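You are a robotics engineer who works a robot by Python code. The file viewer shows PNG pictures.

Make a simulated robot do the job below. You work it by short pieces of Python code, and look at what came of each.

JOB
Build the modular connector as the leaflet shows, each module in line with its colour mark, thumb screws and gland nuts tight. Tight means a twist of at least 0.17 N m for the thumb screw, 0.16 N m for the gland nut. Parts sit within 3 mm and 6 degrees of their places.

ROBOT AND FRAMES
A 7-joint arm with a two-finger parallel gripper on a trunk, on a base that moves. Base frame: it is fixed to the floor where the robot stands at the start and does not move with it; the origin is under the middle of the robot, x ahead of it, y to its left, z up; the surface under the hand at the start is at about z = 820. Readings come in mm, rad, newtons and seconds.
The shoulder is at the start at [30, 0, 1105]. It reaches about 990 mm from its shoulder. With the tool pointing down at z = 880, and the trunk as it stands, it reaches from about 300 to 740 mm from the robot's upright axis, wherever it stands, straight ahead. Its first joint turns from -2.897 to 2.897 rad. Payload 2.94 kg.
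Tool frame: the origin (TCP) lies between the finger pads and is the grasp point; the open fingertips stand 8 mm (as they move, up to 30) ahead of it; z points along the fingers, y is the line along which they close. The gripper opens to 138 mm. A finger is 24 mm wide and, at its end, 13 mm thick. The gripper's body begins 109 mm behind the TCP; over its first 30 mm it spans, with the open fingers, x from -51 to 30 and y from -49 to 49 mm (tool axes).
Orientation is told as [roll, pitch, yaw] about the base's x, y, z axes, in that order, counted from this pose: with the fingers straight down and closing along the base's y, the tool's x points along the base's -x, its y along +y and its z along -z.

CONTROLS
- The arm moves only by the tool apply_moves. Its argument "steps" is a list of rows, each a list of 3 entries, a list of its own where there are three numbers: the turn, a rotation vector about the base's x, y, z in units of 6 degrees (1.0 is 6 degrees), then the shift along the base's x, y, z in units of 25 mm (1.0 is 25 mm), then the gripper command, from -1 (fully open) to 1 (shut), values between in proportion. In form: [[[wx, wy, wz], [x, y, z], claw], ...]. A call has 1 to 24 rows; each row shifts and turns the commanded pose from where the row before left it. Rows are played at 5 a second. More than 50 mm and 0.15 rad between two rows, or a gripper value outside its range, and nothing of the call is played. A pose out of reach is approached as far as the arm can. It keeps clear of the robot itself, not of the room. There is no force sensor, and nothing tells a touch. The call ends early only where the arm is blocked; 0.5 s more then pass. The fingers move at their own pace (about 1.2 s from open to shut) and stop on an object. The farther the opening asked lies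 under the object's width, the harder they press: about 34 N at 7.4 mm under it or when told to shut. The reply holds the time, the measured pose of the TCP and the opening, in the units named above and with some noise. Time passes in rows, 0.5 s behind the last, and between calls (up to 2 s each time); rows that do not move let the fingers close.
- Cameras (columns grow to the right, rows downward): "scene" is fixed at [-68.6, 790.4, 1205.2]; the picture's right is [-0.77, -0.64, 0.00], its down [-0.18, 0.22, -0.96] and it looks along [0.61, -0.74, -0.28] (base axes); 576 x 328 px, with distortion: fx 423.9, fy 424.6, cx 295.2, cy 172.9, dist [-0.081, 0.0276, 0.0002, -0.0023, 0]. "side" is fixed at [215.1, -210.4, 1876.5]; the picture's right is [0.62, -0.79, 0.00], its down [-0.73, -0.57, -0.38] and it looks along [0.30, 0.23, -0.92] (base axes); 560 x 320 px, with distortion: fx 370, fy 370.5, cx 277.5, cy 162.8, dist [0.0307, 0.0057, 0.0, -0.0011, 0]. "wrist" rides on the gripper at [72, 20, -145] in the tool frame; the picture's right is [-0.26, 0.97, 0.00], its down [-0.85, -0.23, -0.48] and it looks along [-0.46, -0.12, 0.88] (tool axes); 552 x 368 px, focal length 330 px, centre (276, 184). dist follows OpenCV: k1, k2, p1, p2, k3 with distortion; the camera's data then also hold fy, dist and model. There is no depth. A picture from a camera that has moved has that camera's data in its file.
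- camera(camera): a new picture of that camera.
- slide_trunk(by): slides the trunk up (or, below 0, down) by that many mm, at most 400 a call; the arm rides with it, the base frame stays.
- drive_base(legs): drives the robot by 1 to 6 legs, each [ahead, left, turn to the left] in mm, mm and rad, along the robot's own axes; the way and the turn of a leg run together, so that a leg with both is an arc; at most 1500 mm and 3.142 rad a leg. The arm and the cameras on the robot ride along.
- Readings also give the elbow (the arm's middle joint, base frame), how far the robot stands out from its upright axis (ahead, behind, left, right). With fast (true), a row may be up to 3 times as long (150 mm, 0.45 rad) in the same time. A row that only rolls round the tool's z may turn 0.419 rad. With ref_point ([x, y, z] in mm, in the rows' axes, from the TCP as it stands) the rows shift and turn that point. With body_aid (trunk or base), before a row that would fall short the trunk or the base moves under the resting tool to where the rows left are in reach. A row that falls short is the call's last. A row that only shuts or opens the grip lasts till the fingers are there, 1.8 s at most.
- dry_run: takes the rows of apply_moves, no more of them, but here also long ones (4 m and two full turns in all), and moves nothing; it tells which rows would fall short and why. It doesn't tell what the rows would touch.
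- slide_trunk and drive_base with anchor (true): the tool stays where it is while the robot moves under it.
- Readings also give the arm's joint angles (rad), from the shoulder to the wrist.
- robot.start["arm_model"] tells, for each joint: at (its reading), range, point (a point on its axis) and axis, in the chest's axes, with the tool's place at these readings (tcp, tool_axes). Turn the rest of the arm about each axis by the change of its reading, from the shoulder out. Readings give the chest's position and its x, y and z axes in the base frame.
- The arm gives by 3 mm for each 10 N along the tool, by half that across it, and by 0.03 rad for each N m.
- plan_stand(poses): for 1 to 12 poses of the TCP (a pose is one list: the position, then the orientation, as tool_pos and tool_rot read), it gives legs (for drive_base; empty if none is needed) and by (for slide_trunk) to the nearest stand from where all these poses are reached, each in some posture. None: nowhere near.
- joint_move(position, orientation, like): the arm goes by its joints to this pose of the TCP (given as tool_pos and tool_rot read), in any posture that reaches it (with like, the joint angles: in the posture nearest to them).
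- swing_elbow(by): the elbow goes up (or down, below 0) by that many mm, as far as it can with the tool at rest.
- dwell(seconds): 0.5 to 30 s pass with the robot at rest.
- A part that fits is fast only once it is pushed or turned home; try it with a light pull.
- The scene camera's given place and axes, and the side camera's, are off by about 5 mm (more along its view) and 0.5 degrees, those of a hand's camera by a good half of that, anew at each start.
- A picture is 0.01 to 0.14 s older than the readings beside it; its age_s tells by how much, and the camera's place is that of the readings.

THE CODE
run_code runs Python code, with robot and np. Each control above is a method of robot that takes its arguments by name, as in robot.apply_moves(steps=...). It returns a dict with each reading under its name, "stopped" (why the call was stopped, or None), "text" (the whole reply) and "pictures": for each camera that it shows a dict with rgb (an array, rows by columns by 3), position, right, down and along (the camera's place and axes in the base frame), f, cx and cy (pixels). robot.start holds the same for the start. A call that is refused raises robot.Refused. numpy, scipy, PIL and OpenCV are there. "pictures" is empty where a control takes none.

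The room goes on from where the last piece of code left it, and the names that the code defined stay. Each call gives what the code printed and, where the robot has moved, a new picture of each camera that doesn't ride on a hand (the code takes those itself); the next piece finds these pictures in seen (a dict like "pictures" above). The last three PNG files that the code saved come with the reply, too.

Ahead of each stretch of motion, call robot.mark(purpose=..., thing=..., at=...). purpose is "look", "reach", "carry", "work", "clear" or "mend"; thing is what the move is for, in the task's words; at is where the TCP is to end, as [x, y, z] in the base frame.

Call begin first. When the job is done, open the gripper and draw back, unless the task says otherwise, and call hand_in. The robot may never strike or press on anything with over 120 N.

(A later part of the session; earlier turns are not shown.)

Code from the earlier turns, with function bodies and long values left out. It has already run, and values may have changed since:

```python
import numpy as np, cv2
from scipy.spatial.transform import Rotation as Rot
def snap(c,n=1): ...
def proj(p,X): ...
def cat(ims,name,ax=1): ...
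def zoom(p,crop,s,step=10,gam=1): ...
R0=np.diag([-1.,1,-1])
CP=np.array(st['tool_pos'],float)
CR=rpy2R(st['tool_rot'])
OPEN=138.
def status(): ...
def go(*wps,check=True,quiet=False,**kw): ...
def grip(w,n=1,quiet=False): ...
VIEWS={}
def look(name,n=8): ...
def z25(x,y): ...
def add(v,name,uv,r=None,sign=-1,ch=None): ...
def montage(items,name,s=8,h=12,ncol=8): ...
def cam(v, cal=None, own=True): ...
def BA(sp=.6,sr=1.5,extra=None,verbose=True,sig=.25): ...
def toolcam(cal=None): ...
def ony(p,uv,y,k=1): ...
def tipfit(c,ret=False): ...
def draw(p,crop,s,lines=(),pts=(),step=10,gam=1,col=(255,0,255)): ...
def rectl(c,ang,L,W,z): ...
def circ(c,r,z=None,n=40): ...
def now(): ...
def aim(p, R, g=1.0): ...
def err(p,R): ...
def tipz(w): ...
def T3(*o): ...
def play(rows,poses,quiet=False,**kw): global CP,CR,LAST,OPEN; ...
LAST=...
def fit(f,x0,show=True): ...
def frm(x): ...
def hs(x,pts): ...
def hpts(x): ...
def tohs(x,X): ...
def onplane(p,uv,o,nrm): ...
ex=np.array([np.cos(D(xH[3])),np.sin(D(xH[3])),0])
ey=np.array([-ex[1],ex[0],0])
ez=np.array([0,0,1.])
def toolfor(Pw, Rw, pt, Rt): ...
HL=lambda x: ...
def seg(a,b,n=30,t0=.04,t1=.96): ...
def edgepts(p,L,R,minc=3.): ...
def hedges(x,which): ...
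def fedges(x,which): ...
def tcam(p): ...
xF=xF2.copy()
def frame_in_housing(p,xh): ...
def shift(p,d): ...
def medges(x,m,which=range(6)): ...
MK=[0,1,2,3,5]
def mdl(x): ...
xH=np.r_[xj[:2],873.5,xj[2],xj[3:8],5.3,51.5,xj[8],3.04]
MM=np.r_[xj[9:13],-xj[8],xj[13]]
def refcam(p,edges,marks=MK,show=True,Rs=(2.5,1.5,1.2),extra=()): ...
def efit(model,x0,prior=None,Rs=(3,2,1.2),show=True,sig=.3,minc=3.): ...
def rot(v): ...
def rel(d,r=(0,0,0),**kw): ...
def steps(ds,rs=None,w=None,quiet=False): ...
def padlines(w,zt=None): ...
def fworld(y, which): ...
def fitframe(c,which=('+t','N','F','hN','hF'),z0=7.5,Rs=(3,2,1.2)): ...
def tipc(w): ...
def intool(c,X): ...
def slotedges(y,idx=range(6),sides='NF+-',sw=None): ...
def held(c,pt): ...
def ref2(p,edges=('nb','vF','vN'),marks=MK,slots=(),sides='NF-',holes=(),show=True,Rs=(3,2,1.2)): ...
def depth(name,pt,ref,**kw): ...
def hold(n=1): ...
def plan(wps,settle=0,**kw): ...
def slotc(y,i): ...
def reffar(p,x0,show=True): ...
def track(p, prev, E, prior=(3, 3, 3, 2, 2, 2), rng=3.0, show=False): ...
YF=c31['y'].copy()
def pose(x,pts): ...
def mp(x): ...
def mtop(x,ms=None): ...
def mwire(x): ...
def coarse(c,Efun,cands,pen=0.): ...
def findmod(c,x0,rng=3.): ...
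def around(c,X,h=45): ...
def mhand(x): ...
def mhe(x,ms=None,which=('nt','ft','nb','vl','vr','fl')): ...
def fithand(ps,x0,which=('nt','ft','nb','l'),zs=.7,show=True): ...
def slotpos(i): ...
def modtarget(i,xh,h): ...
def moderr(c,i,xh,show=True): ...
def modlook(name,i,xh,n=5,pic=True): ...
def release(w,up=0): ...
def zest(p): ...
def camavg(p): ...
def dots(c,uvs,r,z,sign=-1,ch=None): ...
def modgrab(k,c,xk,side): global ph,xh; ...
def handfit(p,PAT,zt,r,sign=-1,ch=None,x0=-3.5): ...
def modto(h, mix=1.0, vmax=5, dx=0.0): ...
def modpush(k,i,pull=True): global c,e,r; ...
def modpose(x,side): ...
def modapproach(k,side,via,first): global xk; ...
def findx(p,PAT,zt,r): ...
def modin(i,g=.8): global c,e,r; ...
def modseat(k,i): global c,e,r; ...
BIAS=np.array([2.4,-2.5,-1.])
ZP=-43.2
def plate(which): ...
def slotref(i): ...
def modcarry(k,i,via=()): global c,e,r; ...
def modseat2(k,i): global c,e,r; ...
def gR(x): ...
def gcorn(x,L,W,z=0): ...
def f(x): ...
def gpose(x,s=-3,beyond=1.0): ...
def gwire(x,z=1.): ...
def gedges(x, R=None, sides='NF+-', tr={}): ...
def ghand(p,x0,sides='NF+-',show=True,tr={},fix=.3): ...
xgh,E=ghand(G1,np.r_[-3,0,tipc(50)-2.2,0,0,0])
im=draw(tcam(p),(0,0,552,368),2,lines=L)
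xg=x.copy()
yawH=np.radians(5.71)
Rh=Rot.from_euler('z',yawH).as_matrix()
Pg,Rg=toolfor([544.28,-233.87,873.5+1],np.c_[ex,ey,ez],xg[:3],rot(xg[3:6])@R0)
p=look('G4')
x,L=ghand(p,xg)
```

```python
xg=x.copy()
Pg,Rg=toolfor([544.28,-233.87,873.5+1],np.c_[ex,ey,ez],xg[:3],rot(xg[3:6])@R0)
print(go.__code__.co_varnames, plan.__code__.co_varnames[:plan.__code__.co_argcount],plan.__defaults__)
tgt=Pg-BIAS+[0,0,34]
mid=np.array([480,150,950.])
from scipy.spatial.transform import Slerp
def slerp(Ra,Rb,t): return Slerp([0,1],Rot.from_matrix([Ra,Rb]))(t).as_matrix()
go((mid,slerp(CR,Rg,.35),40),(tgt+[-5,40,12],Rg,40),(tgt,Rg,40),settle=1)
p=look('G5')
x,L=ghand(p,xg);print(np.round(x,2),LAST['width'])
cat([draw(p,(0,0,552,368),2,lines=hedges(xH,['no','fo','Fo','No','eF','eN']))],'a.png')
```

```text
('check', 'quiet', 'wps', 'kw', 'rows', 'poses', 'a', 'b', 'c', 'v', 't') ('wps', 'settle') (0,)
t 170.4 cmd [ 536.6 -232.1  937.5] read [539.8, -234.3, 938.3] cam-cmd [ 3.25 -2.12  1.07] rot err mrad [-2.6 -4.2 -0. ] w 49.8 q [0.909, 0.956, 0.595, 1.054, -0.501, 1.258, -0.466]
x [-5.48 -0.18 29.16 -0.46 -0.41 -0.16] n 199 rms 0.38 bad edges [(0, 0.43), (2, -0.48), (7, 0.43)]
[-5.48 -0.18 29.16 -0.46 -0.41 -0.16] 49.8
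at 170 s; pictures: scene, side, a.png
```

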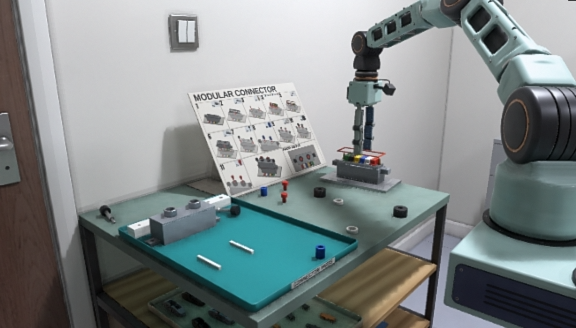

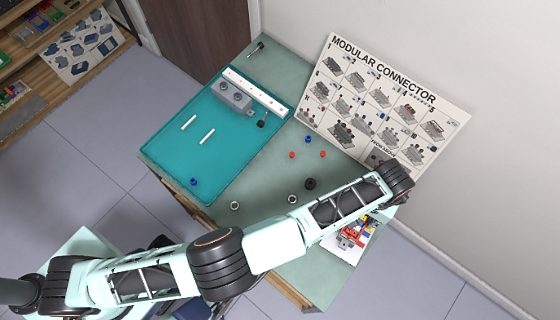

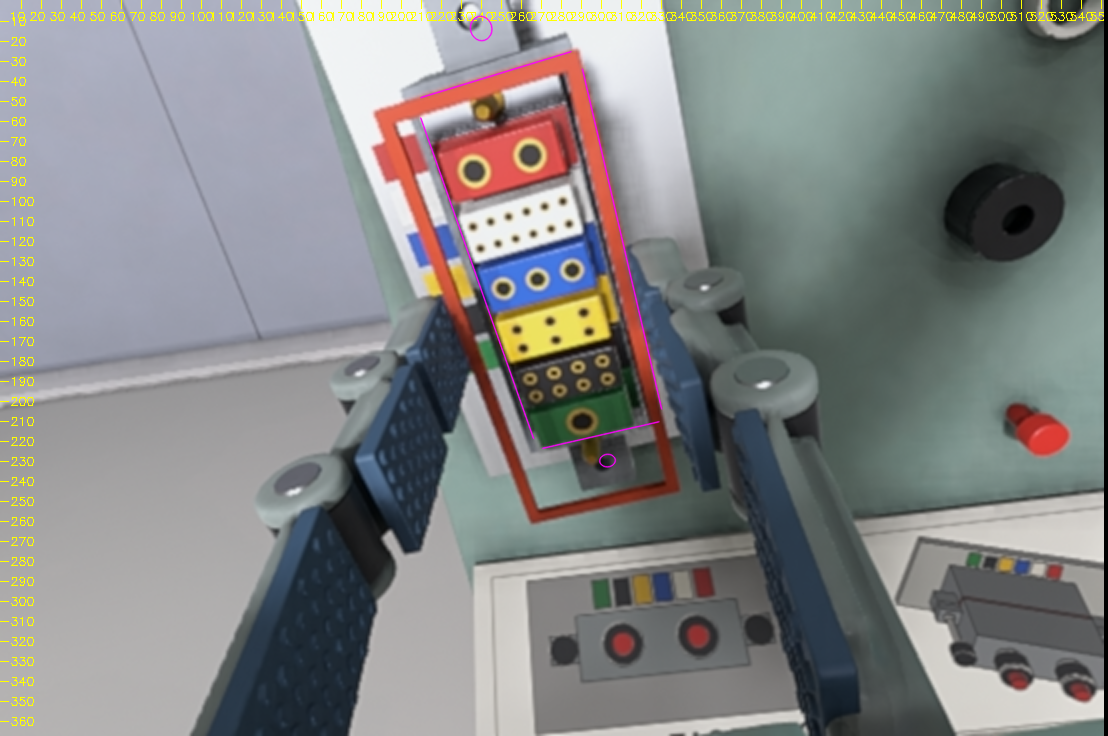

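```python
print(MM,MK,ZP)
p=VIEWS['G5']
E=plate(['eN+','eN-','eF','eF+','eF-'])+hedges(xH,['No','eF'])+[hs(xH,seg([-104.7,57.2,ZP],[-20,57.2,ZP],25)),hs(xH,seg([-104.7,-57.2,ZP],[-20,-57.2,ZP],25))]
c=track(p,None,E,4)
x=xg
Gw=[held(c,np.zeros(3))+L_@c['tR'].T for L_ in gedges(np.r_[xg[:3],0,0,0,127.4,46.14,4.27,5.9,4.3,4.5],rot(xg[3:6])@R0)]
print('gasket in housing axes',tohs(xH,held(c,xg[:3])))
Rw=c['tR']@rot(xg[3:6])@R0
print(np.degrees(Rot.from_matrix(Rw).as_euler('xyz')))
cat([draw(c,(150,0,400,280),3.5,lines=E)],'a.png')
```

```text
[ 16.96352648  13.62604307 -51.94882442 -29.30559294 -43.16834282   0.03979218] [0, 1, 2, 3, 5] -43.2
gasket in housing axes [ 1.19281422  0.66352603 37.06170736]
[-0.15357942 -0.12784875  5.62368093]
at 170 s; pictures: a.png
```

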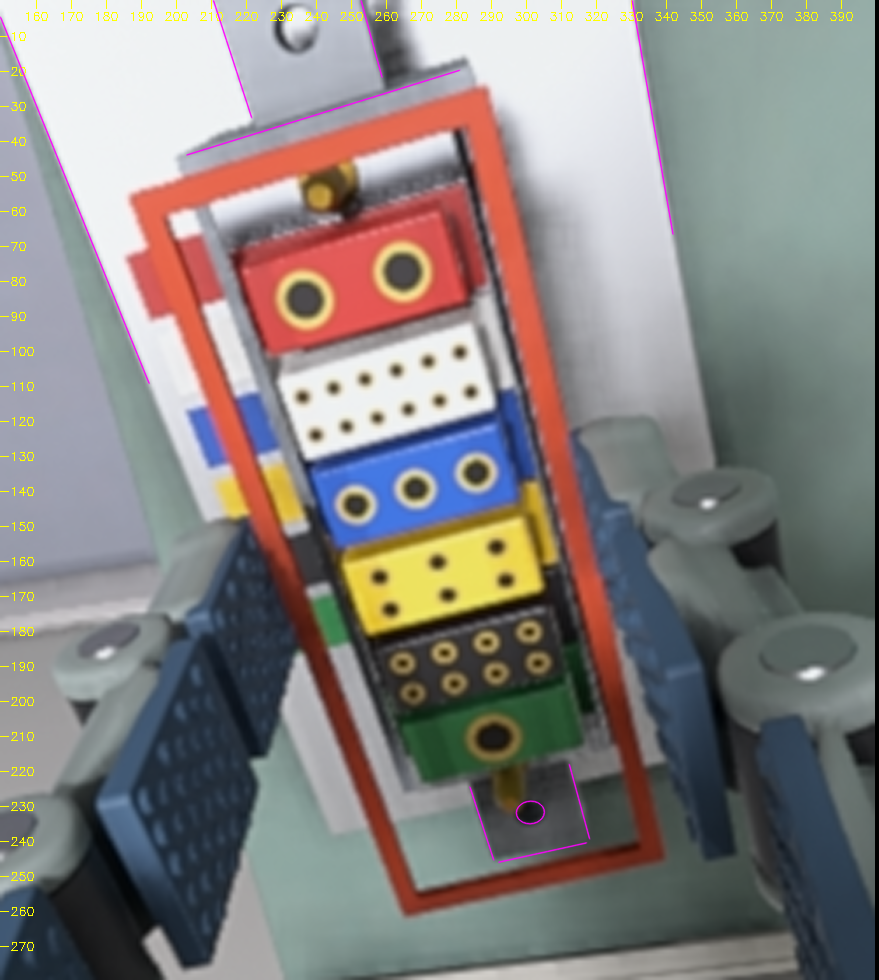

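```python
rel(-1.2*ex-0.66*ey+[0,0,-25],(0.1,0.1,0.08),vmax=15)
p=look('G6')
x,L=ghand(p,xg);print(np.round(x,2),LAST['width'])
E=plate(['eF','eF+','eF-'])+hedges(xH,['eF'])+[hs(xH,seg([-104.7,57.2,ZP],[-20,57.2,ZP],25)),hs(xH,seg([-104.7,-57.2,ZP],[-40,-57.2,ZP],25))]+plate(['eN+','eN-'])
c=track(p,None,E,show=True)
print('gasket in housing axes',tohs(xH,held(c,xg[:3])))
Rw=c['tR']@rot(xg[3:6])@R0
print(np.degrees(Rot.from_matrix(Rw).as_euler('xyz')))
cat([draw(c,(150,0,400,280),3.5,lines=E)],'a.png')
```

```text
t 171.4 cmd [ 535.5 -232.9  912.5] read [538.8, -234.9, 912.8] cam-cmd [ 2.75 -1.24 -0.3 ] rot err mrad [ 3.3 -3.6 -1.5] w 49.8 q [0.923, 0.995, 0.611, 1.075, -0.531, 1.218, -0.454]
x [-6.55 -0.04 30.11  0.45 -0.14 -0.17] n 185 rms 0.42 bad edges [(2, -0.6), (5, -0.37)]
[-6.55 -0.04 30.11  0.45 -0.14 -0.17] 49.8
shift [-0.88 -0.37  0.36 -1.57 -0.91 -0.07] rms 0.44
gasket in housing axes [-1.55011425  0.35940444 11.08342831]
[ 0.18146928 -0.17972803  5.68425153]
at 171 s; pictures: scene, side, a.png
```

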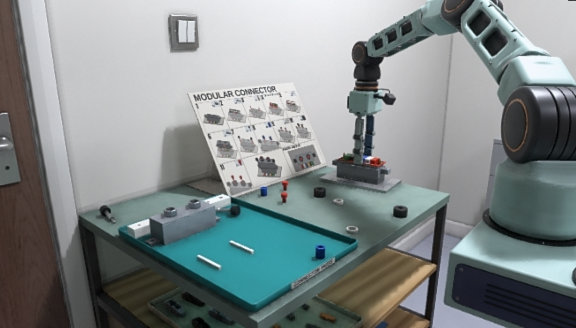

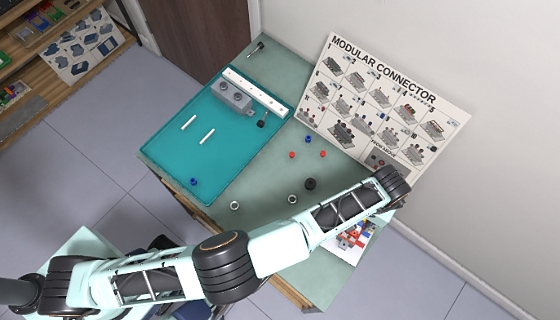

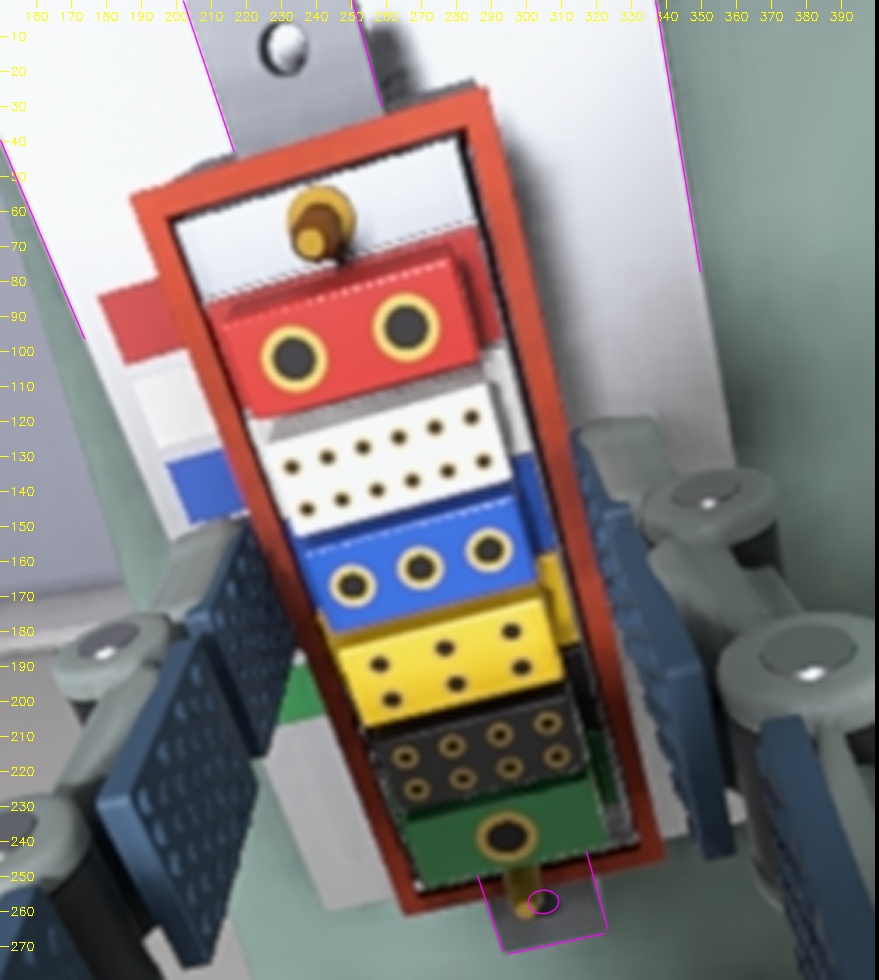

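```python
print(np.round(YF,2))
cat([zoom(p,(180,15,300,100),7,gam=.8),zoom(p,(245,205,345,280),7,gam=.5)],'a.png')
```

```text
[-0.15 -0.48  7.8   0.01  0.    0.  ]
at 171 s; pictures: a.png
```

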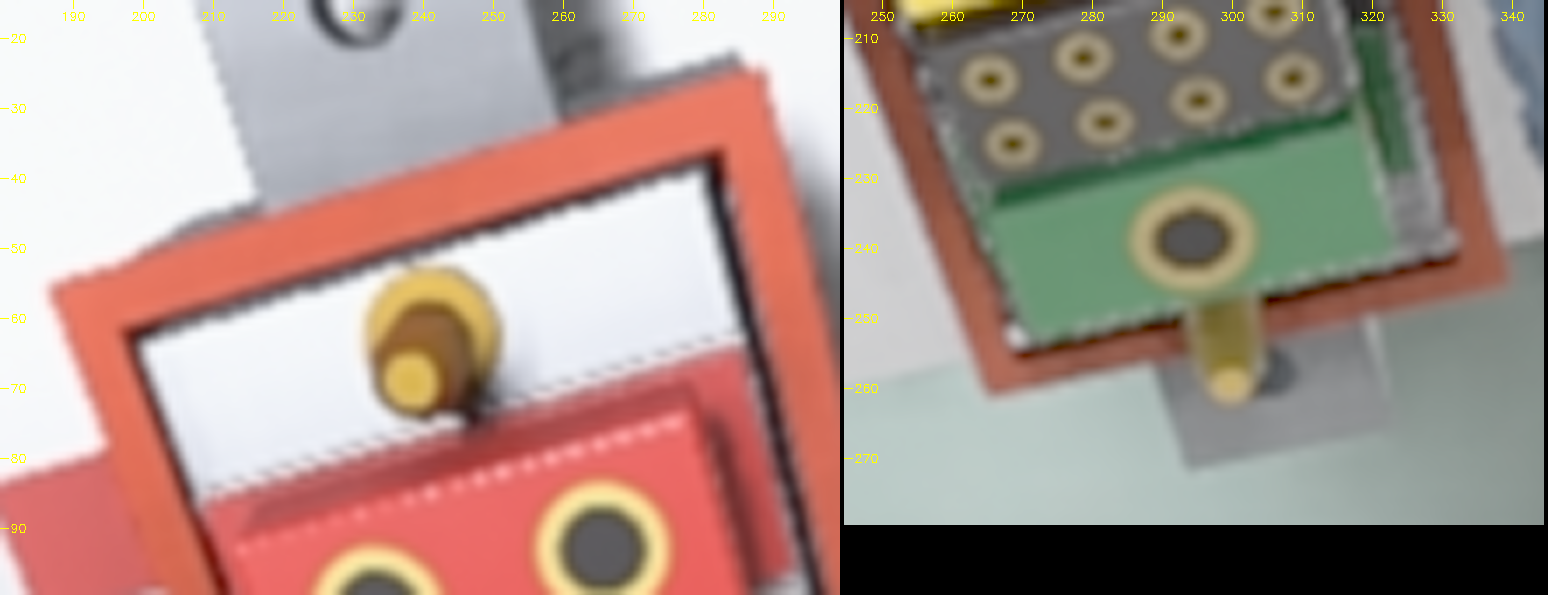

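```python
print(np.round(xF[6:10],2))
tc=tcam(p)
def prof(p,a,b,n=60,w=6):
    a=np.array(a,float);b=np.array(b,float);t=np.linspace(0,1,n)[:,None];d=(b-a)/np.linalg.norm(b-a);nn=np.array([-d[1],d[0]])
    from scipy.ndimage import map_coordinates
    out=0
    for k in np.linspace(-w,w,9):
        q=a*(1-t)+b*t+k*nn;out=out+np.stack([map_coordinates(p['rgb'][:,:,ch],[q[:,1],q[:,0]],order=1) for ch in range(3)],1)/9
    return out
from scipy.ndimage import map_coordinates
def tprof(tc,P0,dirv,along,s,aw=np.linspace(-5,5,11)):
    out=[]
    for v in s:
        X=np.array(P0)+v*np.array(dirv)+aw[:,None]*np.array(along);uv=proj(tc,X)
        out.append([map_coordinates(tc['rgb'][:,:,ch],[uv[:,1],uv[:,0]],order=1).mean() for ch in range(3)])
    return np.array(out)
s=np.arange(52,64,.3)
for v,cc in zip(s,tprof(tc,[0,10,29],[1,0,0],[0,1,0],s)): print(round(v,1),cc.round(0))
print()
s=np.arange(17,27,.3)
for v,cc in zip(s,tprof(tc,[48,0,29],[0,1,0],[1,0,0],s,np.linspace(-4,4,9))): print(round(v,1),cc.round(0))
```

```text
[123.01  40.92  11.62 112.51]
52.0 [240. 244. 248.]
52.3 [240. 244. 248.]
52.6 [241. 244. 248.]
52.9 [241. 244. 248.]
53.2 [242. 245. 248.]
53.5 [242. 245. 249.]
53.8 [243. 246. 249.]
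54.1 [244. 247. 249.]
54.4 [242. 245. 247.]
54.7 [229. 231. 234.]
55.0 [191. 191. 195.]
55.3 [138. 131. 135.]
55.6 [96. 77. 79.]
55.9 [95. 55. 53.]
56.2 [130.  63.  56.]
56.5 [175.  84.  71.]
56.8 [208.  98.  81.]
57.1 [222. 102.  82.]
57.4 [226. 101.  80.]
57.7 [226. 100.  78.]
58.0 [227.  99.  77.]
58.3 [227.  99.  77.]
58.6 [227.  99.  76.]
58.9 [227.  99.  76.]
59.2 [226. 100.  78.]
59.5 [223. 101.  81.]
59.8 [212. 103.  86.]
60.1 [194. 105.  95.]
60.4 [173. 112. 109.]
60.7 [155. 121. 123.]
61.0 [140. 127. 133.]
61.3 [131. 129. 137.]
61.6 [126. 129. 136.]
61.9 [123. 127. 134.]
62.2 [123. 126. 134.]
62.5 [124. 127. 135.]
62.8 [125. 129. 136.]
63.1 [126. 130. 137.]
63.4 [126. 130. 137.]
63.7 [126. 129. 137.]

17.0 [224. 220. 228.]
17.3 [225. 221. 229.]
17.6 [227. 223. 231.]
17.9 [228. 225. 232.]
18.2 [228. 225. 231.]
18.5 [221. 219. 225.]
18.8 [200. 199. 205.]
19.1 [159. 158. 163.]
19.4 [106. 105. 111.]
19.7 [58. 55. 60.]
20.0 [41. 32. 37.]
20.3 [64. 43. 46.]
20.6 [105.  66.  67.]
20.9 [146.  85.  81.]
21.2 [178.  93.  84.]
21.5 [200.  97.  82.]
21.8 [212.  96.  77.]
22.1 [217.  95.  73.]
22.4 [219.  94.  71.]
22.7 [219.  93.  70.]
23.0 [219.  93.  70.]
23.3 [219.  94.  71.]
23.6 [218.  94.  71.]
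23.9 [217.  95.  73.]
24.2 [210.  95.  76.]
24.5 [195.  93.  77.]
24.8 [172.  88.  77.]
25.1 [145.  85.  78.]
25.4 [123.  85.  83.]
25.7 [107.  88.  88.]
26.0 [101.  93.  95.]
26.3 [100.  99. 101.]
26.6 [105. 105. 108.]
26.9 [112. 113. 116.]
at 171 s; pictures: none, as the robot has not moved
```

```python
steps([1.05*ex-0.85*ey+[0,0,-0.8],[0,0,0]],quiet=True)
p=look('G7');tc=tcam(p)
def gap():
    s=np.arange(53.5,58,.15);v=tprof(tc,[0,10,29],[1,0,0],[0,1,0],s)
    print('near',' '.join(str(int(a)) for a in v[::2,0]))
    s=np.arange(18,23,.15);v=tprof(tc,[48,0,29],[0,1,0],[1,0,0],s,np.linspace(-4,4,9))
    print('left',' '.join(str(int(a)) for a in v[::2,0]))
gap();status()
cat([zoom(p,(180,15,300,100),7,gam=.8),zoom(p,(245,205,345,280),7,gam=.5)],'a.png')
```

```text
near 235 234 234 233 234 235 237 234 220 193 179 187 202 212 215
left 217 216 217 218 216 207 178 138 104 104 138 177 201 210 211 210 210
t 172.7 cmd [ 536.6 -233.6  911.7] read [539.5, -235.1, 911.2] cam-cmd [ 2.   -1.49 -0.5 ] rot err mrad [ 2.5 -0.7 -1.2] w 49.8 q [0.92, 1.0, 0.609, 1.065, -0.531, 1.223, -0.454]
at 173 s; pictures: scene, side, a.png
```

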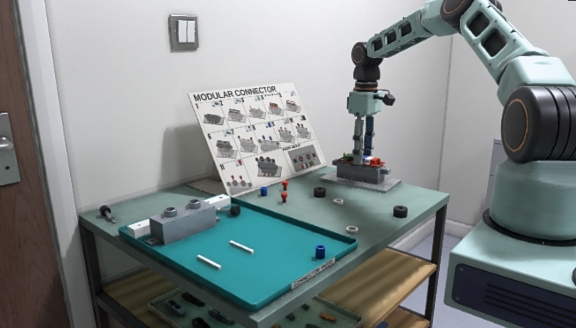

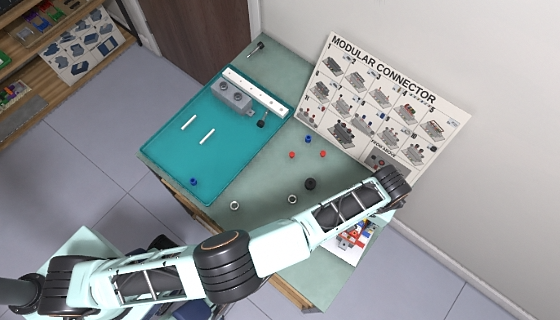

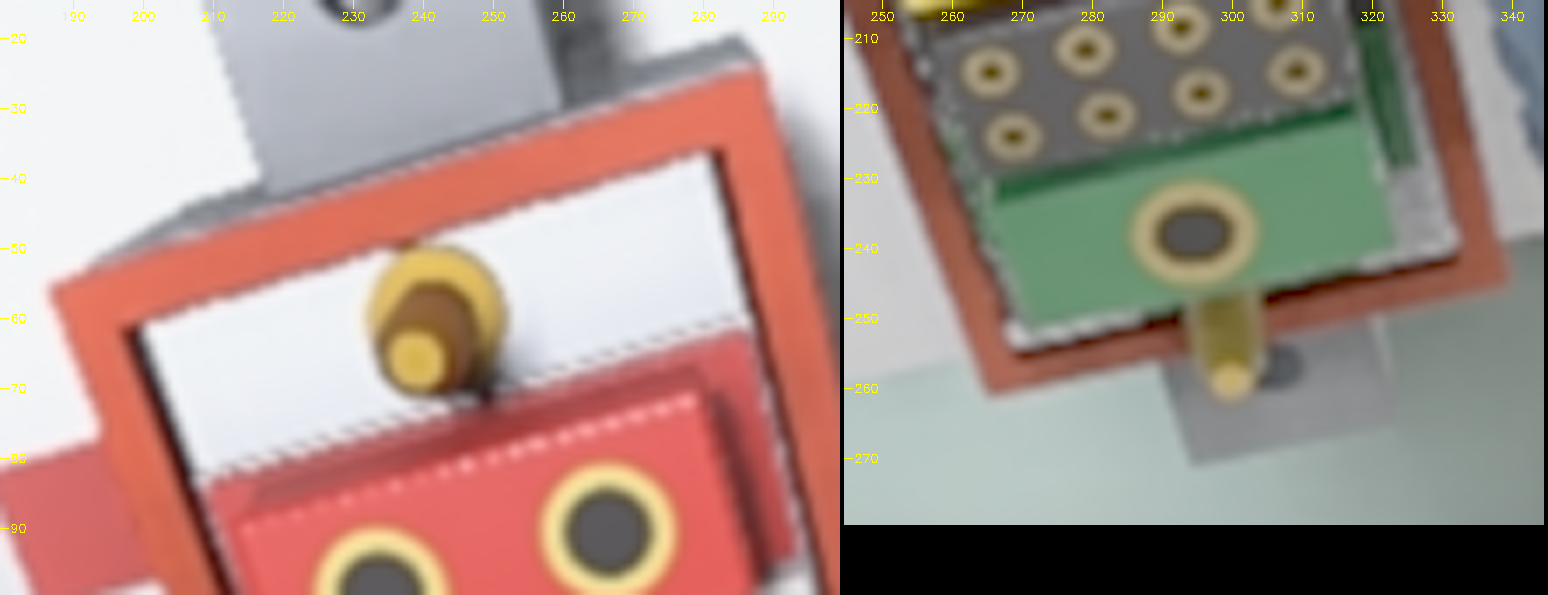

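```python
steps([-0.25*ex-0.25*ey+[0,0,-1.],[0,0,-1.75],[0,0,-1.75]],quiet=True)
p=look('G8');tc=tcam(p)
gap();status()
x,L=ghand(p,xg)
c=track(p,None,E,show=True)
print('gasket in housing axes',tohs(xH,held(c,xg[:3])))
cat([zoom(p,(170,10,360,280),3.2,gam=.7),zoom(VIEWS['G7'],(170,10,360,280),3.2,gam=.7)],'a.png')
```

```text
near 233 234 234 235 236 236 232 214 176 145 144 168 184 191 194
left 218 219 219 219 219 215 199 169 133 114 125 156 180 190 193 194 195
t 173.6 cmd [ 536.4 -233.9  907.2] read [540.9, -235.1, 907.0] cam-cmd [ 2.91 -1.12 -1.21] rot err mrad [ 2.4  0.8 -0.9] w 49.8 q [0.918, 1.007, 0.606, 1.068, -0.532, 1.215, -0.452]
x [-5.71 -0.12 29.53 -0.38 -0.45 -0.53] n 189 rms 0.44 bad edges [(1, 0.42)]
shift [ 0.09 -0.23  0.54 -0.48 -0.98 -1.35] rms 0.36
gasket in housing axes [ 0.27216747 -0.57040262  5.01795726]
at 174 s; pictures: scene, side, a.png
```

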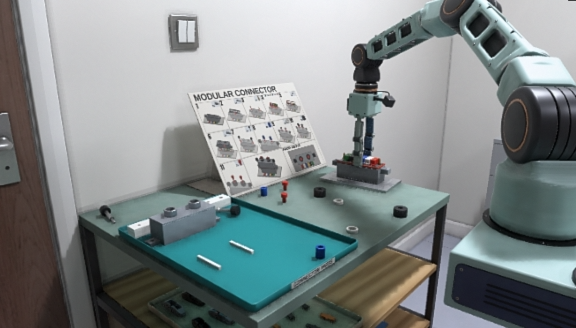

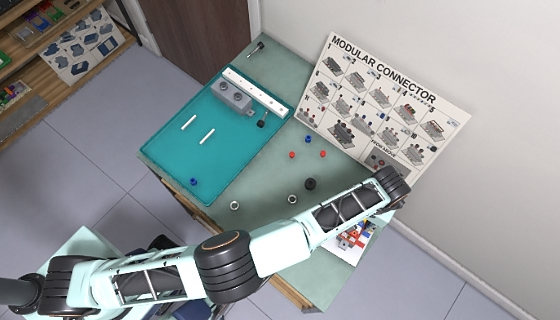

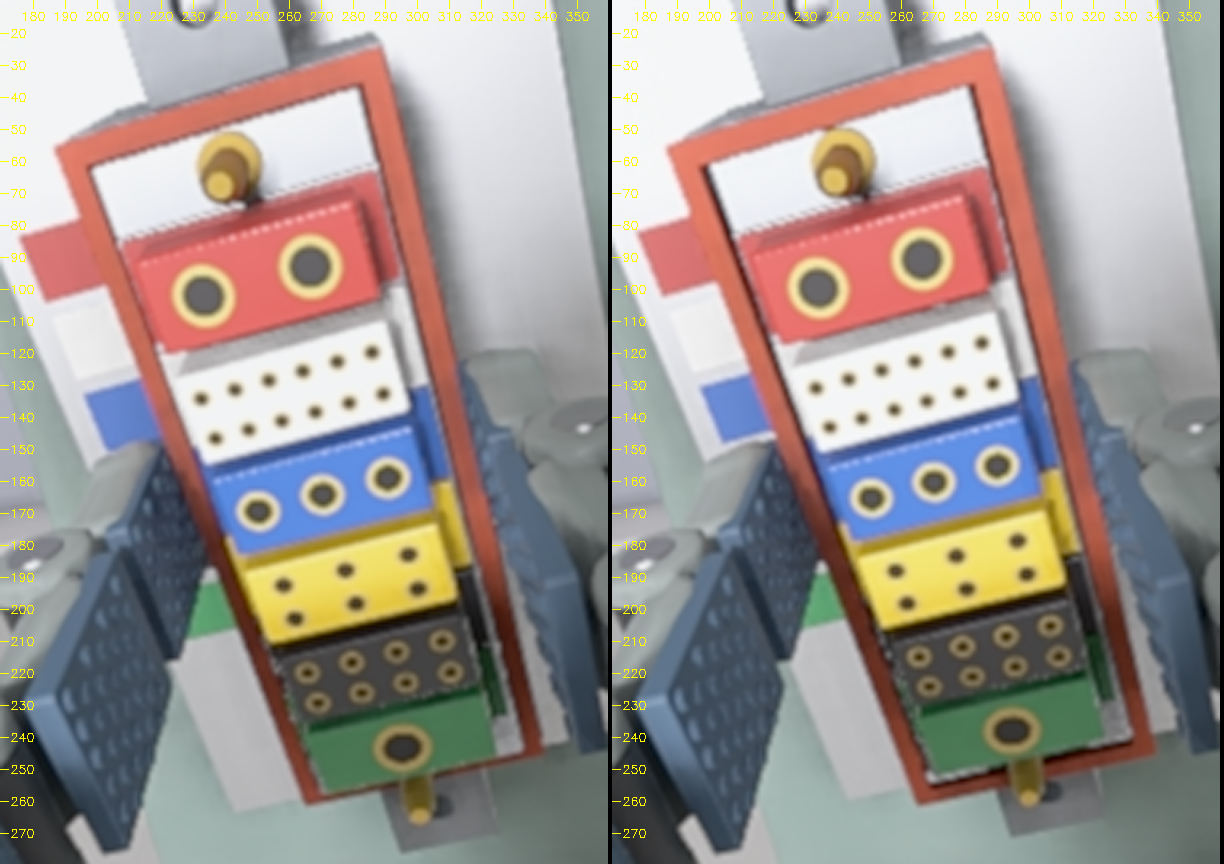

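```python
steps([[0,0,-1.7],[0,0,-1.6]],quiet=True)
status()
robot.mark(purpose='clear',thing='gasket',at=[float(v) for v in CP+[0,0,45]])
grip(64,quiet=True)
rel([0,0,45],vmax=25)
p=look('G9')
c=track(p,None,E,show=True)
cat([zoom(p,(150,0,400,280),3.2,gam=.7),zoom(snap('scene',6),(320,130,410,200),8)],'a.png')
```

```text
t 174.6 cmd [ 536.4 -233.9  903.9] read [538.2, -236.1, 904.4] cam-cmd [ 3.09 -1.2  -0.23] rot err mrad [ 3.5 -3.2 -1.4] w 49.8 q [0.922, 1.007, 0.604, 1.073, -0.532, 1.208, -0.454]
t 176.7 cmd [ 536.4 -233.9  948.9] read [537.7, -236.4, 946.1] cam-cmd [ 2.53 -2.26 -1.08] rot err mrad [-3.4  2.7 -1.1] w 64.1 q [0.913, 0.956, 0.609, 1.037, -0.508, 1.288, -0.468]
shift [-0.37  1.09 -1.1   1.12 -0.42 -0.82] rms 0.31
at 177 s; pictures: scene, side, a.png
```

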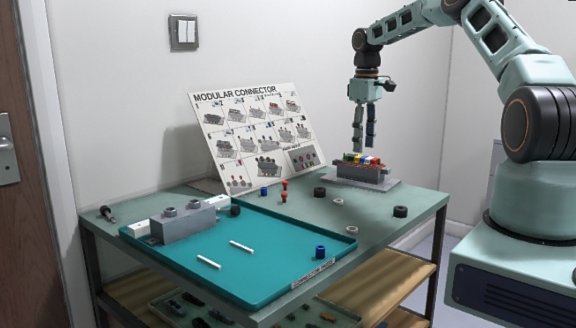

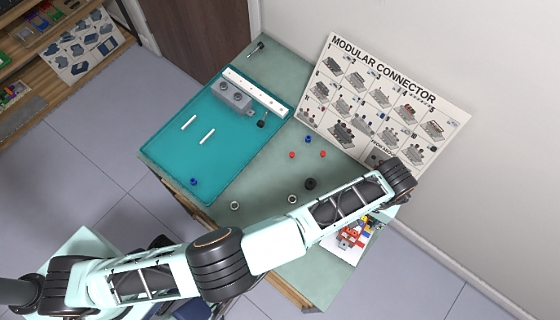

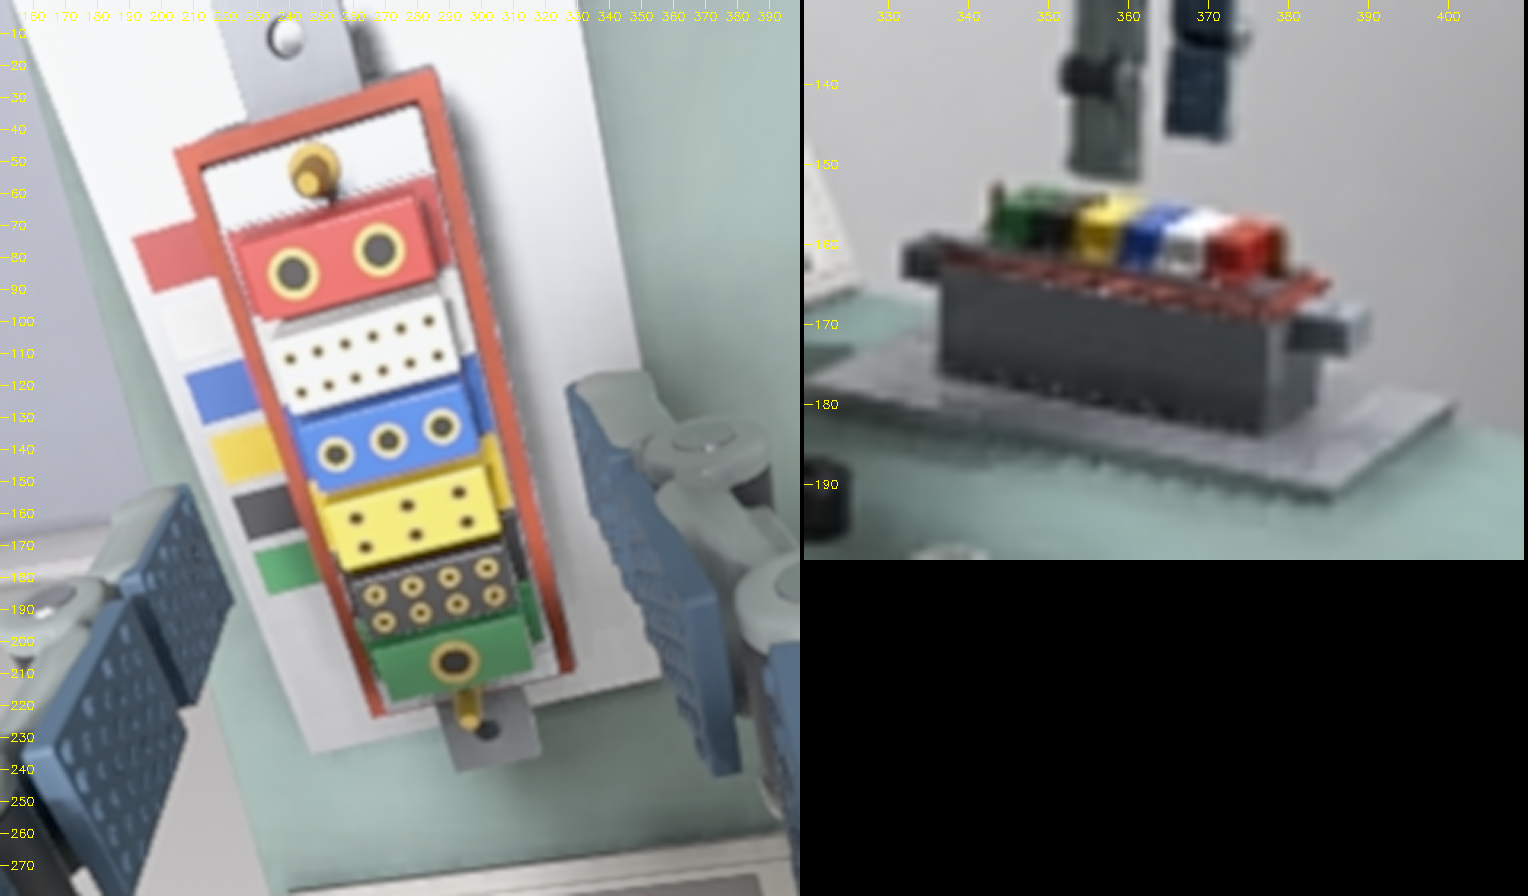

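```python
m=lambda x:[(c,L) for L in gedges(np.r_[x[:3],0,0,0,127.4,46.14,4.27,5.9,4.3,4.5],rot(x[3:6])@Rh,'N+')+gedges(np.r_[x[:3],0,0,0,127.4,46.14,4.27,5.9,4.3,4.5],rot(x[3:6])@Rh,'-')[1:]]
x0=np.r_[xH[:3]+[0,0,1.5],0,0,0]
x=efit(m,x0,lambda x:(x-x0)/[1,1,3,2,2,1],Rs=(2,1.5,1.2));print(tohs(xH,x[:3]))
print(list(VIEWS.keys()))
ims=[]
for k in VIEWS:
    try:
        cc=cam(k) if isinstance(k,str) else None
    except Exception as e:
        cc=None
    if cc is None: continue
    X=np.array([643,312,860.]);uv=proj(cc,X)[0];d=np.dot(X-np.array(cc['position']),cc['along'])
    h,w=cc['rgb'].shape[:2]
    if d>0 and 20<uv[0]<w-20 and 20<uv[1]<h-20: print(k,uv.round(0),round(d),np.round(cc['position']))
```

```text
x [ 545.   -234.89  874.2     1.58    0.      0.14] n 127 rms 0.42 bad edges [(1, 1.48)]
[ 0.61642368 -1.09065598  0.69704047]
['W0', 'W1', 'W2', 'S', 'D', 'W3', 'W3b', 'W4', 'W5', 'W6', 'W7', 'W8', 'W9', 'W10', 'W11', 'W12', 'W13', 'W14', 'W15', 'W16', 'W17', 'W18', 'W19', 'W20', 'W21', 'W22', 'W23', 'W24', 'W25', 'W26', 'W27', 'W28', 'W29', 'W30', 'W31', 'W32', 'W33', 'W34', 'W35', 'W36', 'W37', 'W38', 'W39', 'W40', 'W41', 'W42', 'W43', 'W44', 'W45', 'W46', 'Ablack', 'Gblack', 'Bblack', 'C', 'Dblack', 'Eblack', 'Ayellow', 'Gyellow', 'Byellow', 'Dyellow', 'Ablue', 'Gblue', 'Bblue', 'Dblue', 'Awhite', 'Gwhite', 'Bwhite', 'Dwhite', 'Ared', 'Gred', 'Bred', 'Dred', 'G0', 'G1', 'G3', 'G4', 'G5', 'G6', 'G7', 'G8', 'G9']
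W0 [398. 252.] 478 [ 293.  223. 1233.]
W1 [315. 150.] 403 [ 632.  474. 1234.]
S [180. 219.] 887 [ -69.  790. 1205.]
D [231.  94.] 1189 [ 217. -210. 1876.]
G0 [ 86. 279.] 258 [ 384.  270. 1019.]
G1 [ 70. 316.] 235 [386. 264. 992.]
G3 [ 70. 317.] 234 [387. 264. 991.]
G4 [114. 272.] 274 [ 390.  257. 1037.]
at 177 s; pictures: none, as the robot has not moved
```

```python
ims=[]
for k,h,s in (('W0',70,4),('W1',80,3.5),('G4',80,3.5)):
    cc=cam(k);ims.append(zoom(cc,around(cc,[643,312,860.],h),s,gam=.8))
cat(ims,'a.png')
# leaflet views
best=[]
for k in VIEWS:
    cc=cam(k)
    X=np.array([780,-100,960.]);uv=proj(cc,X)[0];d=np.dot(X-np.array(cc['position']),cc['along'])
    h,w=cc['rgb'].shape[:2]
    if d>0 and 0<uv[0]<w and 0<uv[1]<h: print(k,uv.round(0),round(d),np.round(cc['position']))
```

```text
S [267. 134.] 1246 [ -69.  790. 1205.]
D [370. 119.] 1042 [ 217. -210. 1876.]
W7 [  5. 355.] 263 [ 533. -341. 1084.]
W31 [415. 232.] 333 [ 441. -230.  987.]
W32 [418. 245.] 329 [ 441. -230.  973.]
W33 [421. 251.] 328 [ 440. -231.  967.]
W34 [423. 255.] 327 [ 440. -232.  962.]
at 177 s; pictures: none, as the robot has not moved
```

View a.png

```text
The path a.png is not an absolute path, it should start with `/`. Maybe you meant /a.png?
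```

```python
cat(ims,'b.png')
import os;print(os.getcwd())
cat([zoom(VIEWS['W2'],(0,0,552,368),2.5,step=0)],'c.png')
cat([zoom(VIEWS['W31'],(0,0,552,368),2.5,step=0)],'d.png')
```

```text
/workdir/runs/start0
at 177 s; pictures: c.png, d.png
```

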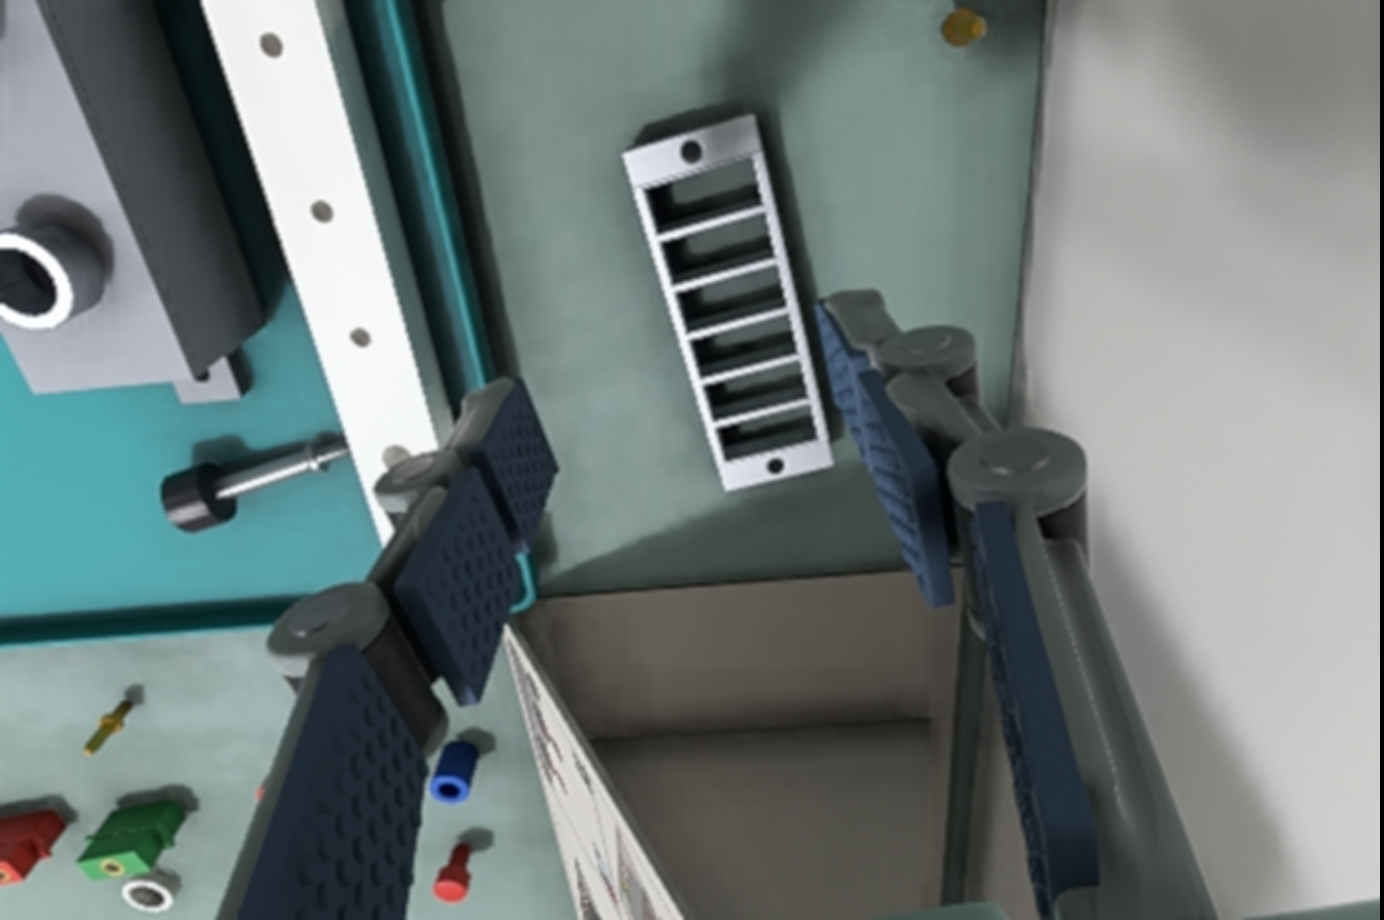

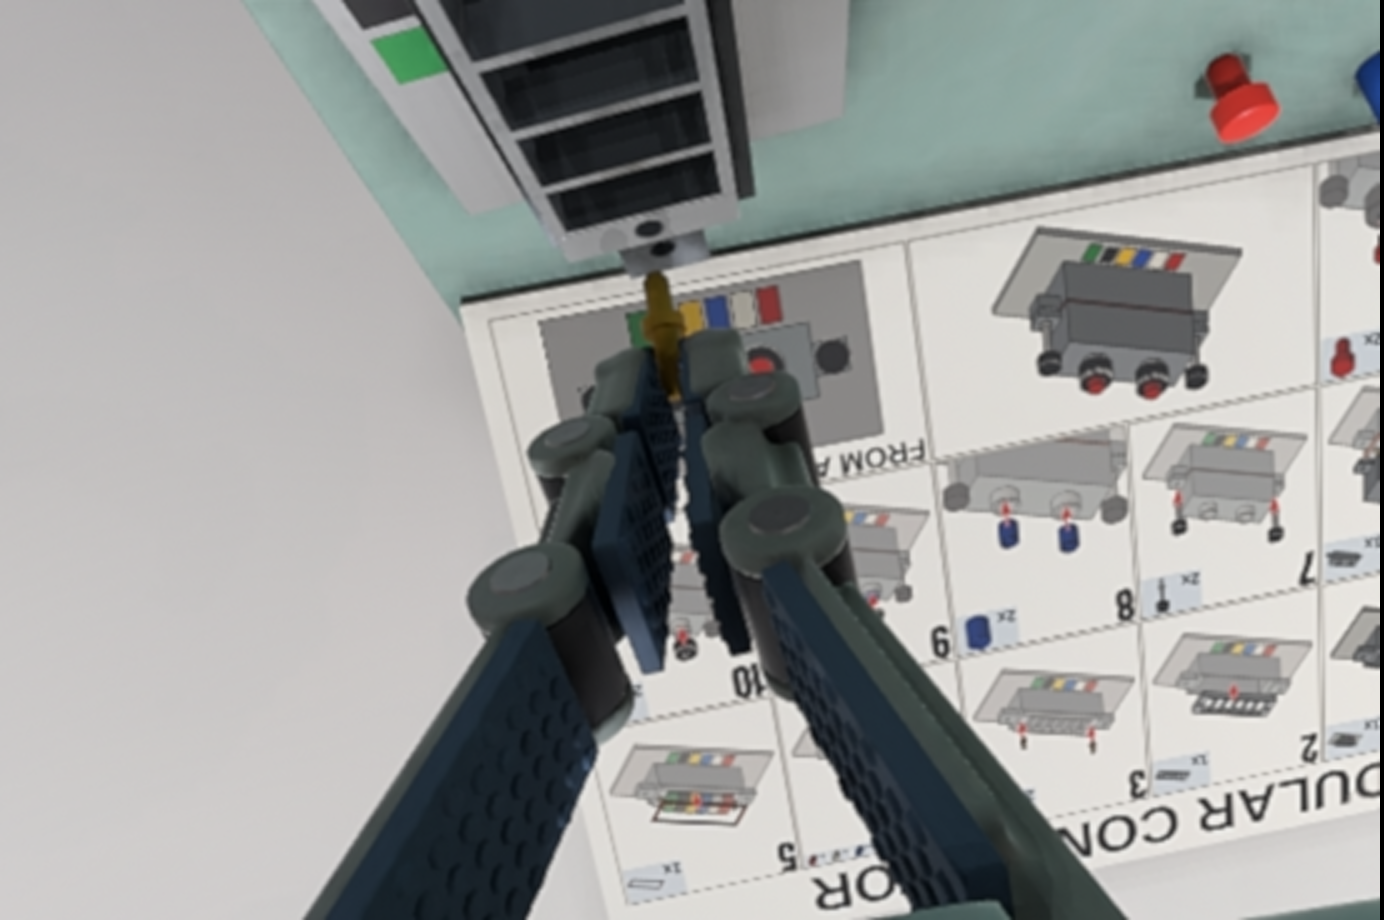

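View /workdir/runs/start0/b.png

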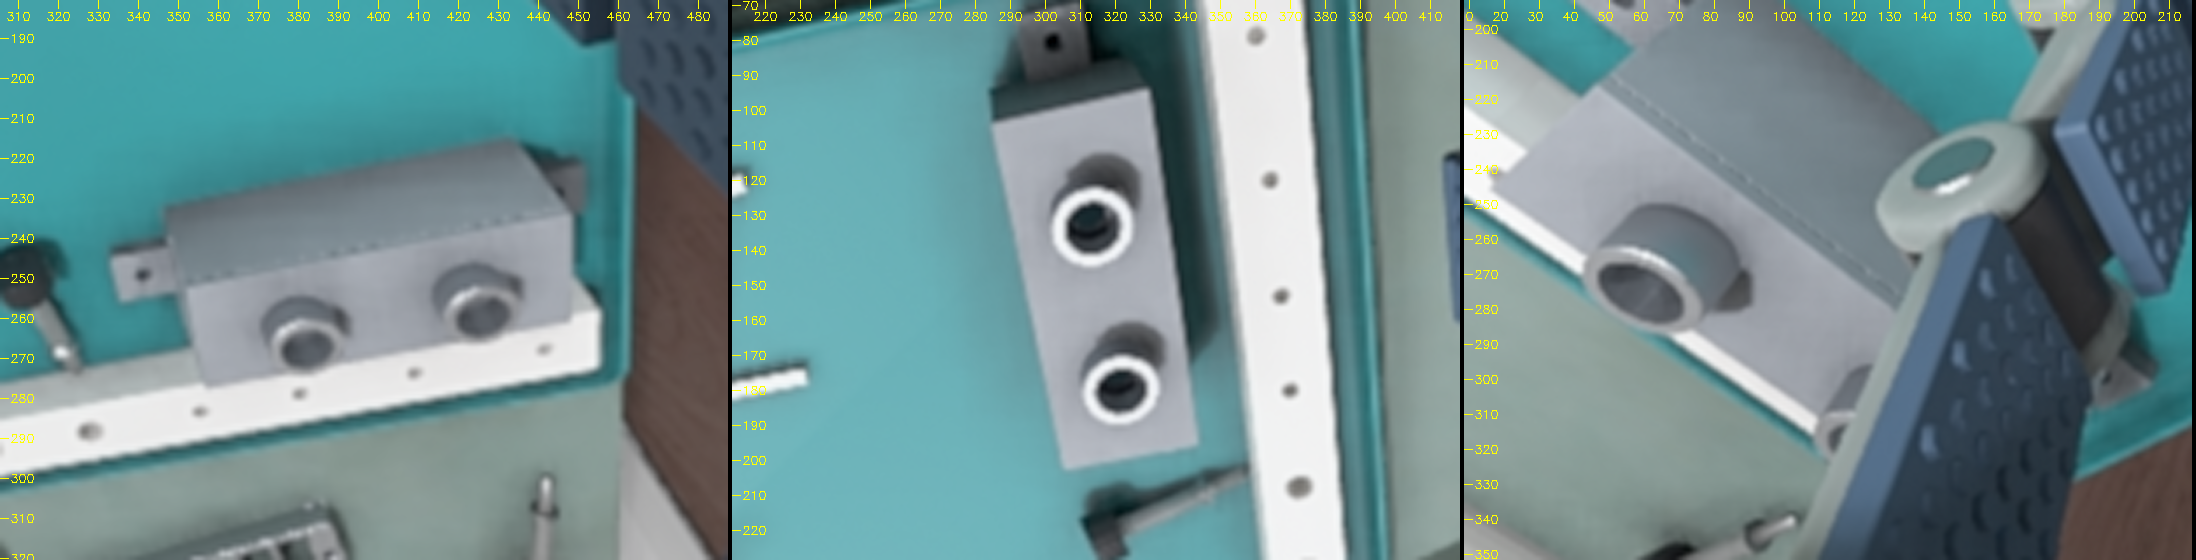

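```python
def hoodE(g,which):
    # g: L,W,H,gland spacing,gland ro,ri,gland h,ear hole dist,ear top
    L,W,H,gs,ro,ri,gh,de,et=g;a,b=L/2,W/2
    E={'t+':seg([-a,b,H],[a,b,H],40),'t-':seg([-a,-b,H],[a,-b,H],40),'tF':seg([a,-b,H],[a,b,H],16),'tN':seg([-a,-b,H],[-a,b,H],16),
       'b+':seg([-a,b,0],[a,b,0],40),'b-':seg([-a,-b,0],[a,-b,0],40),
       'vF+':seg([a,b,0],[a,b,H],14),'vF-':seg([a,-b,0],[a,-b,H],14),'vN+':seg([-a,b,0],[-a,b,H],14),'vN-':seg([-a,-b,0],[-a,-b,H],14),
       'oF':circ([gs/2,0,H+gh],ro,n=30),'oN':circ([-gs/2,0,H+gh],ro,n=30),'iF':circ([gs/2,0,H+gh],ri,n=30),'iN':circ([-gs/2,0,H+gh],ri,n=30),
       'eF':circ([de/2,0,et],2.6,n=20),'eN':circ([-de/2,0,et],2.6,n=20),
       'aN':seg([-89.4,-10.9,et],[-89.4,10.9,et],10),'aN+':seg([-89.4,10.9,et],[-67,10.9,et],10),'aN-':seg([-89.4,-10.9,et],[-67,-10.9,et],10),
       'aF':seg([89.4,-10.9,et],[89.4,10.9,et],10),'aF+':seg([89.4,10.9,et],[67,10.9,et],10),'aF-':seg([89.4,-10.9,et],[67,-10.9,et],10)}
    return [E[w] for w in which]
def place(Ls,P,R): return [L@R.T+np.array(P) for L in Ls]
def Rz(deg): return Rot.from_euler('z',deg,degrees=True).as_matrix()
g0=np.array([131.5,50.2,50,60,12,9,12,156,6.])
x0=np.r_[643,312,824.5,89,g0]
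ims=[]
allE=['t+','t-','tF','tN','b+','vF+','vN+','oF','oN','iF','iN','eF','eN','aN']
for k,h,s in (('W0',70,4),('W1',80,3.5),('G4',80,3.5)):
    cc=cam(k);ims.append(draw(cc,around(cc,[643,312,860.],h),s,lines=place(hoodE(g0,allE),x0[:3],Rz(x0[3])),gam=.8))
cat(ims,'a.png')
```

```text
at 177 s; pictures: none, as the robot has not moved
```

```python
def showhood(x,cams=None):
    ims=[]
    for k,h,s in (('W0',60,4),('W1',65,3.5),('G4',70,3.3)):
        cc=cams[k] if cams else cam(k);ims.append(draw(cc,around(cc,[643,312,860.],h),s,lines=place(hoodE(x[4:13],allE),x[:3],Rz(x[3])),gam=.8))
    cat(ims,'a.png')
showhood(x0)
```

```text
at 177 s; pictures: a.png
```

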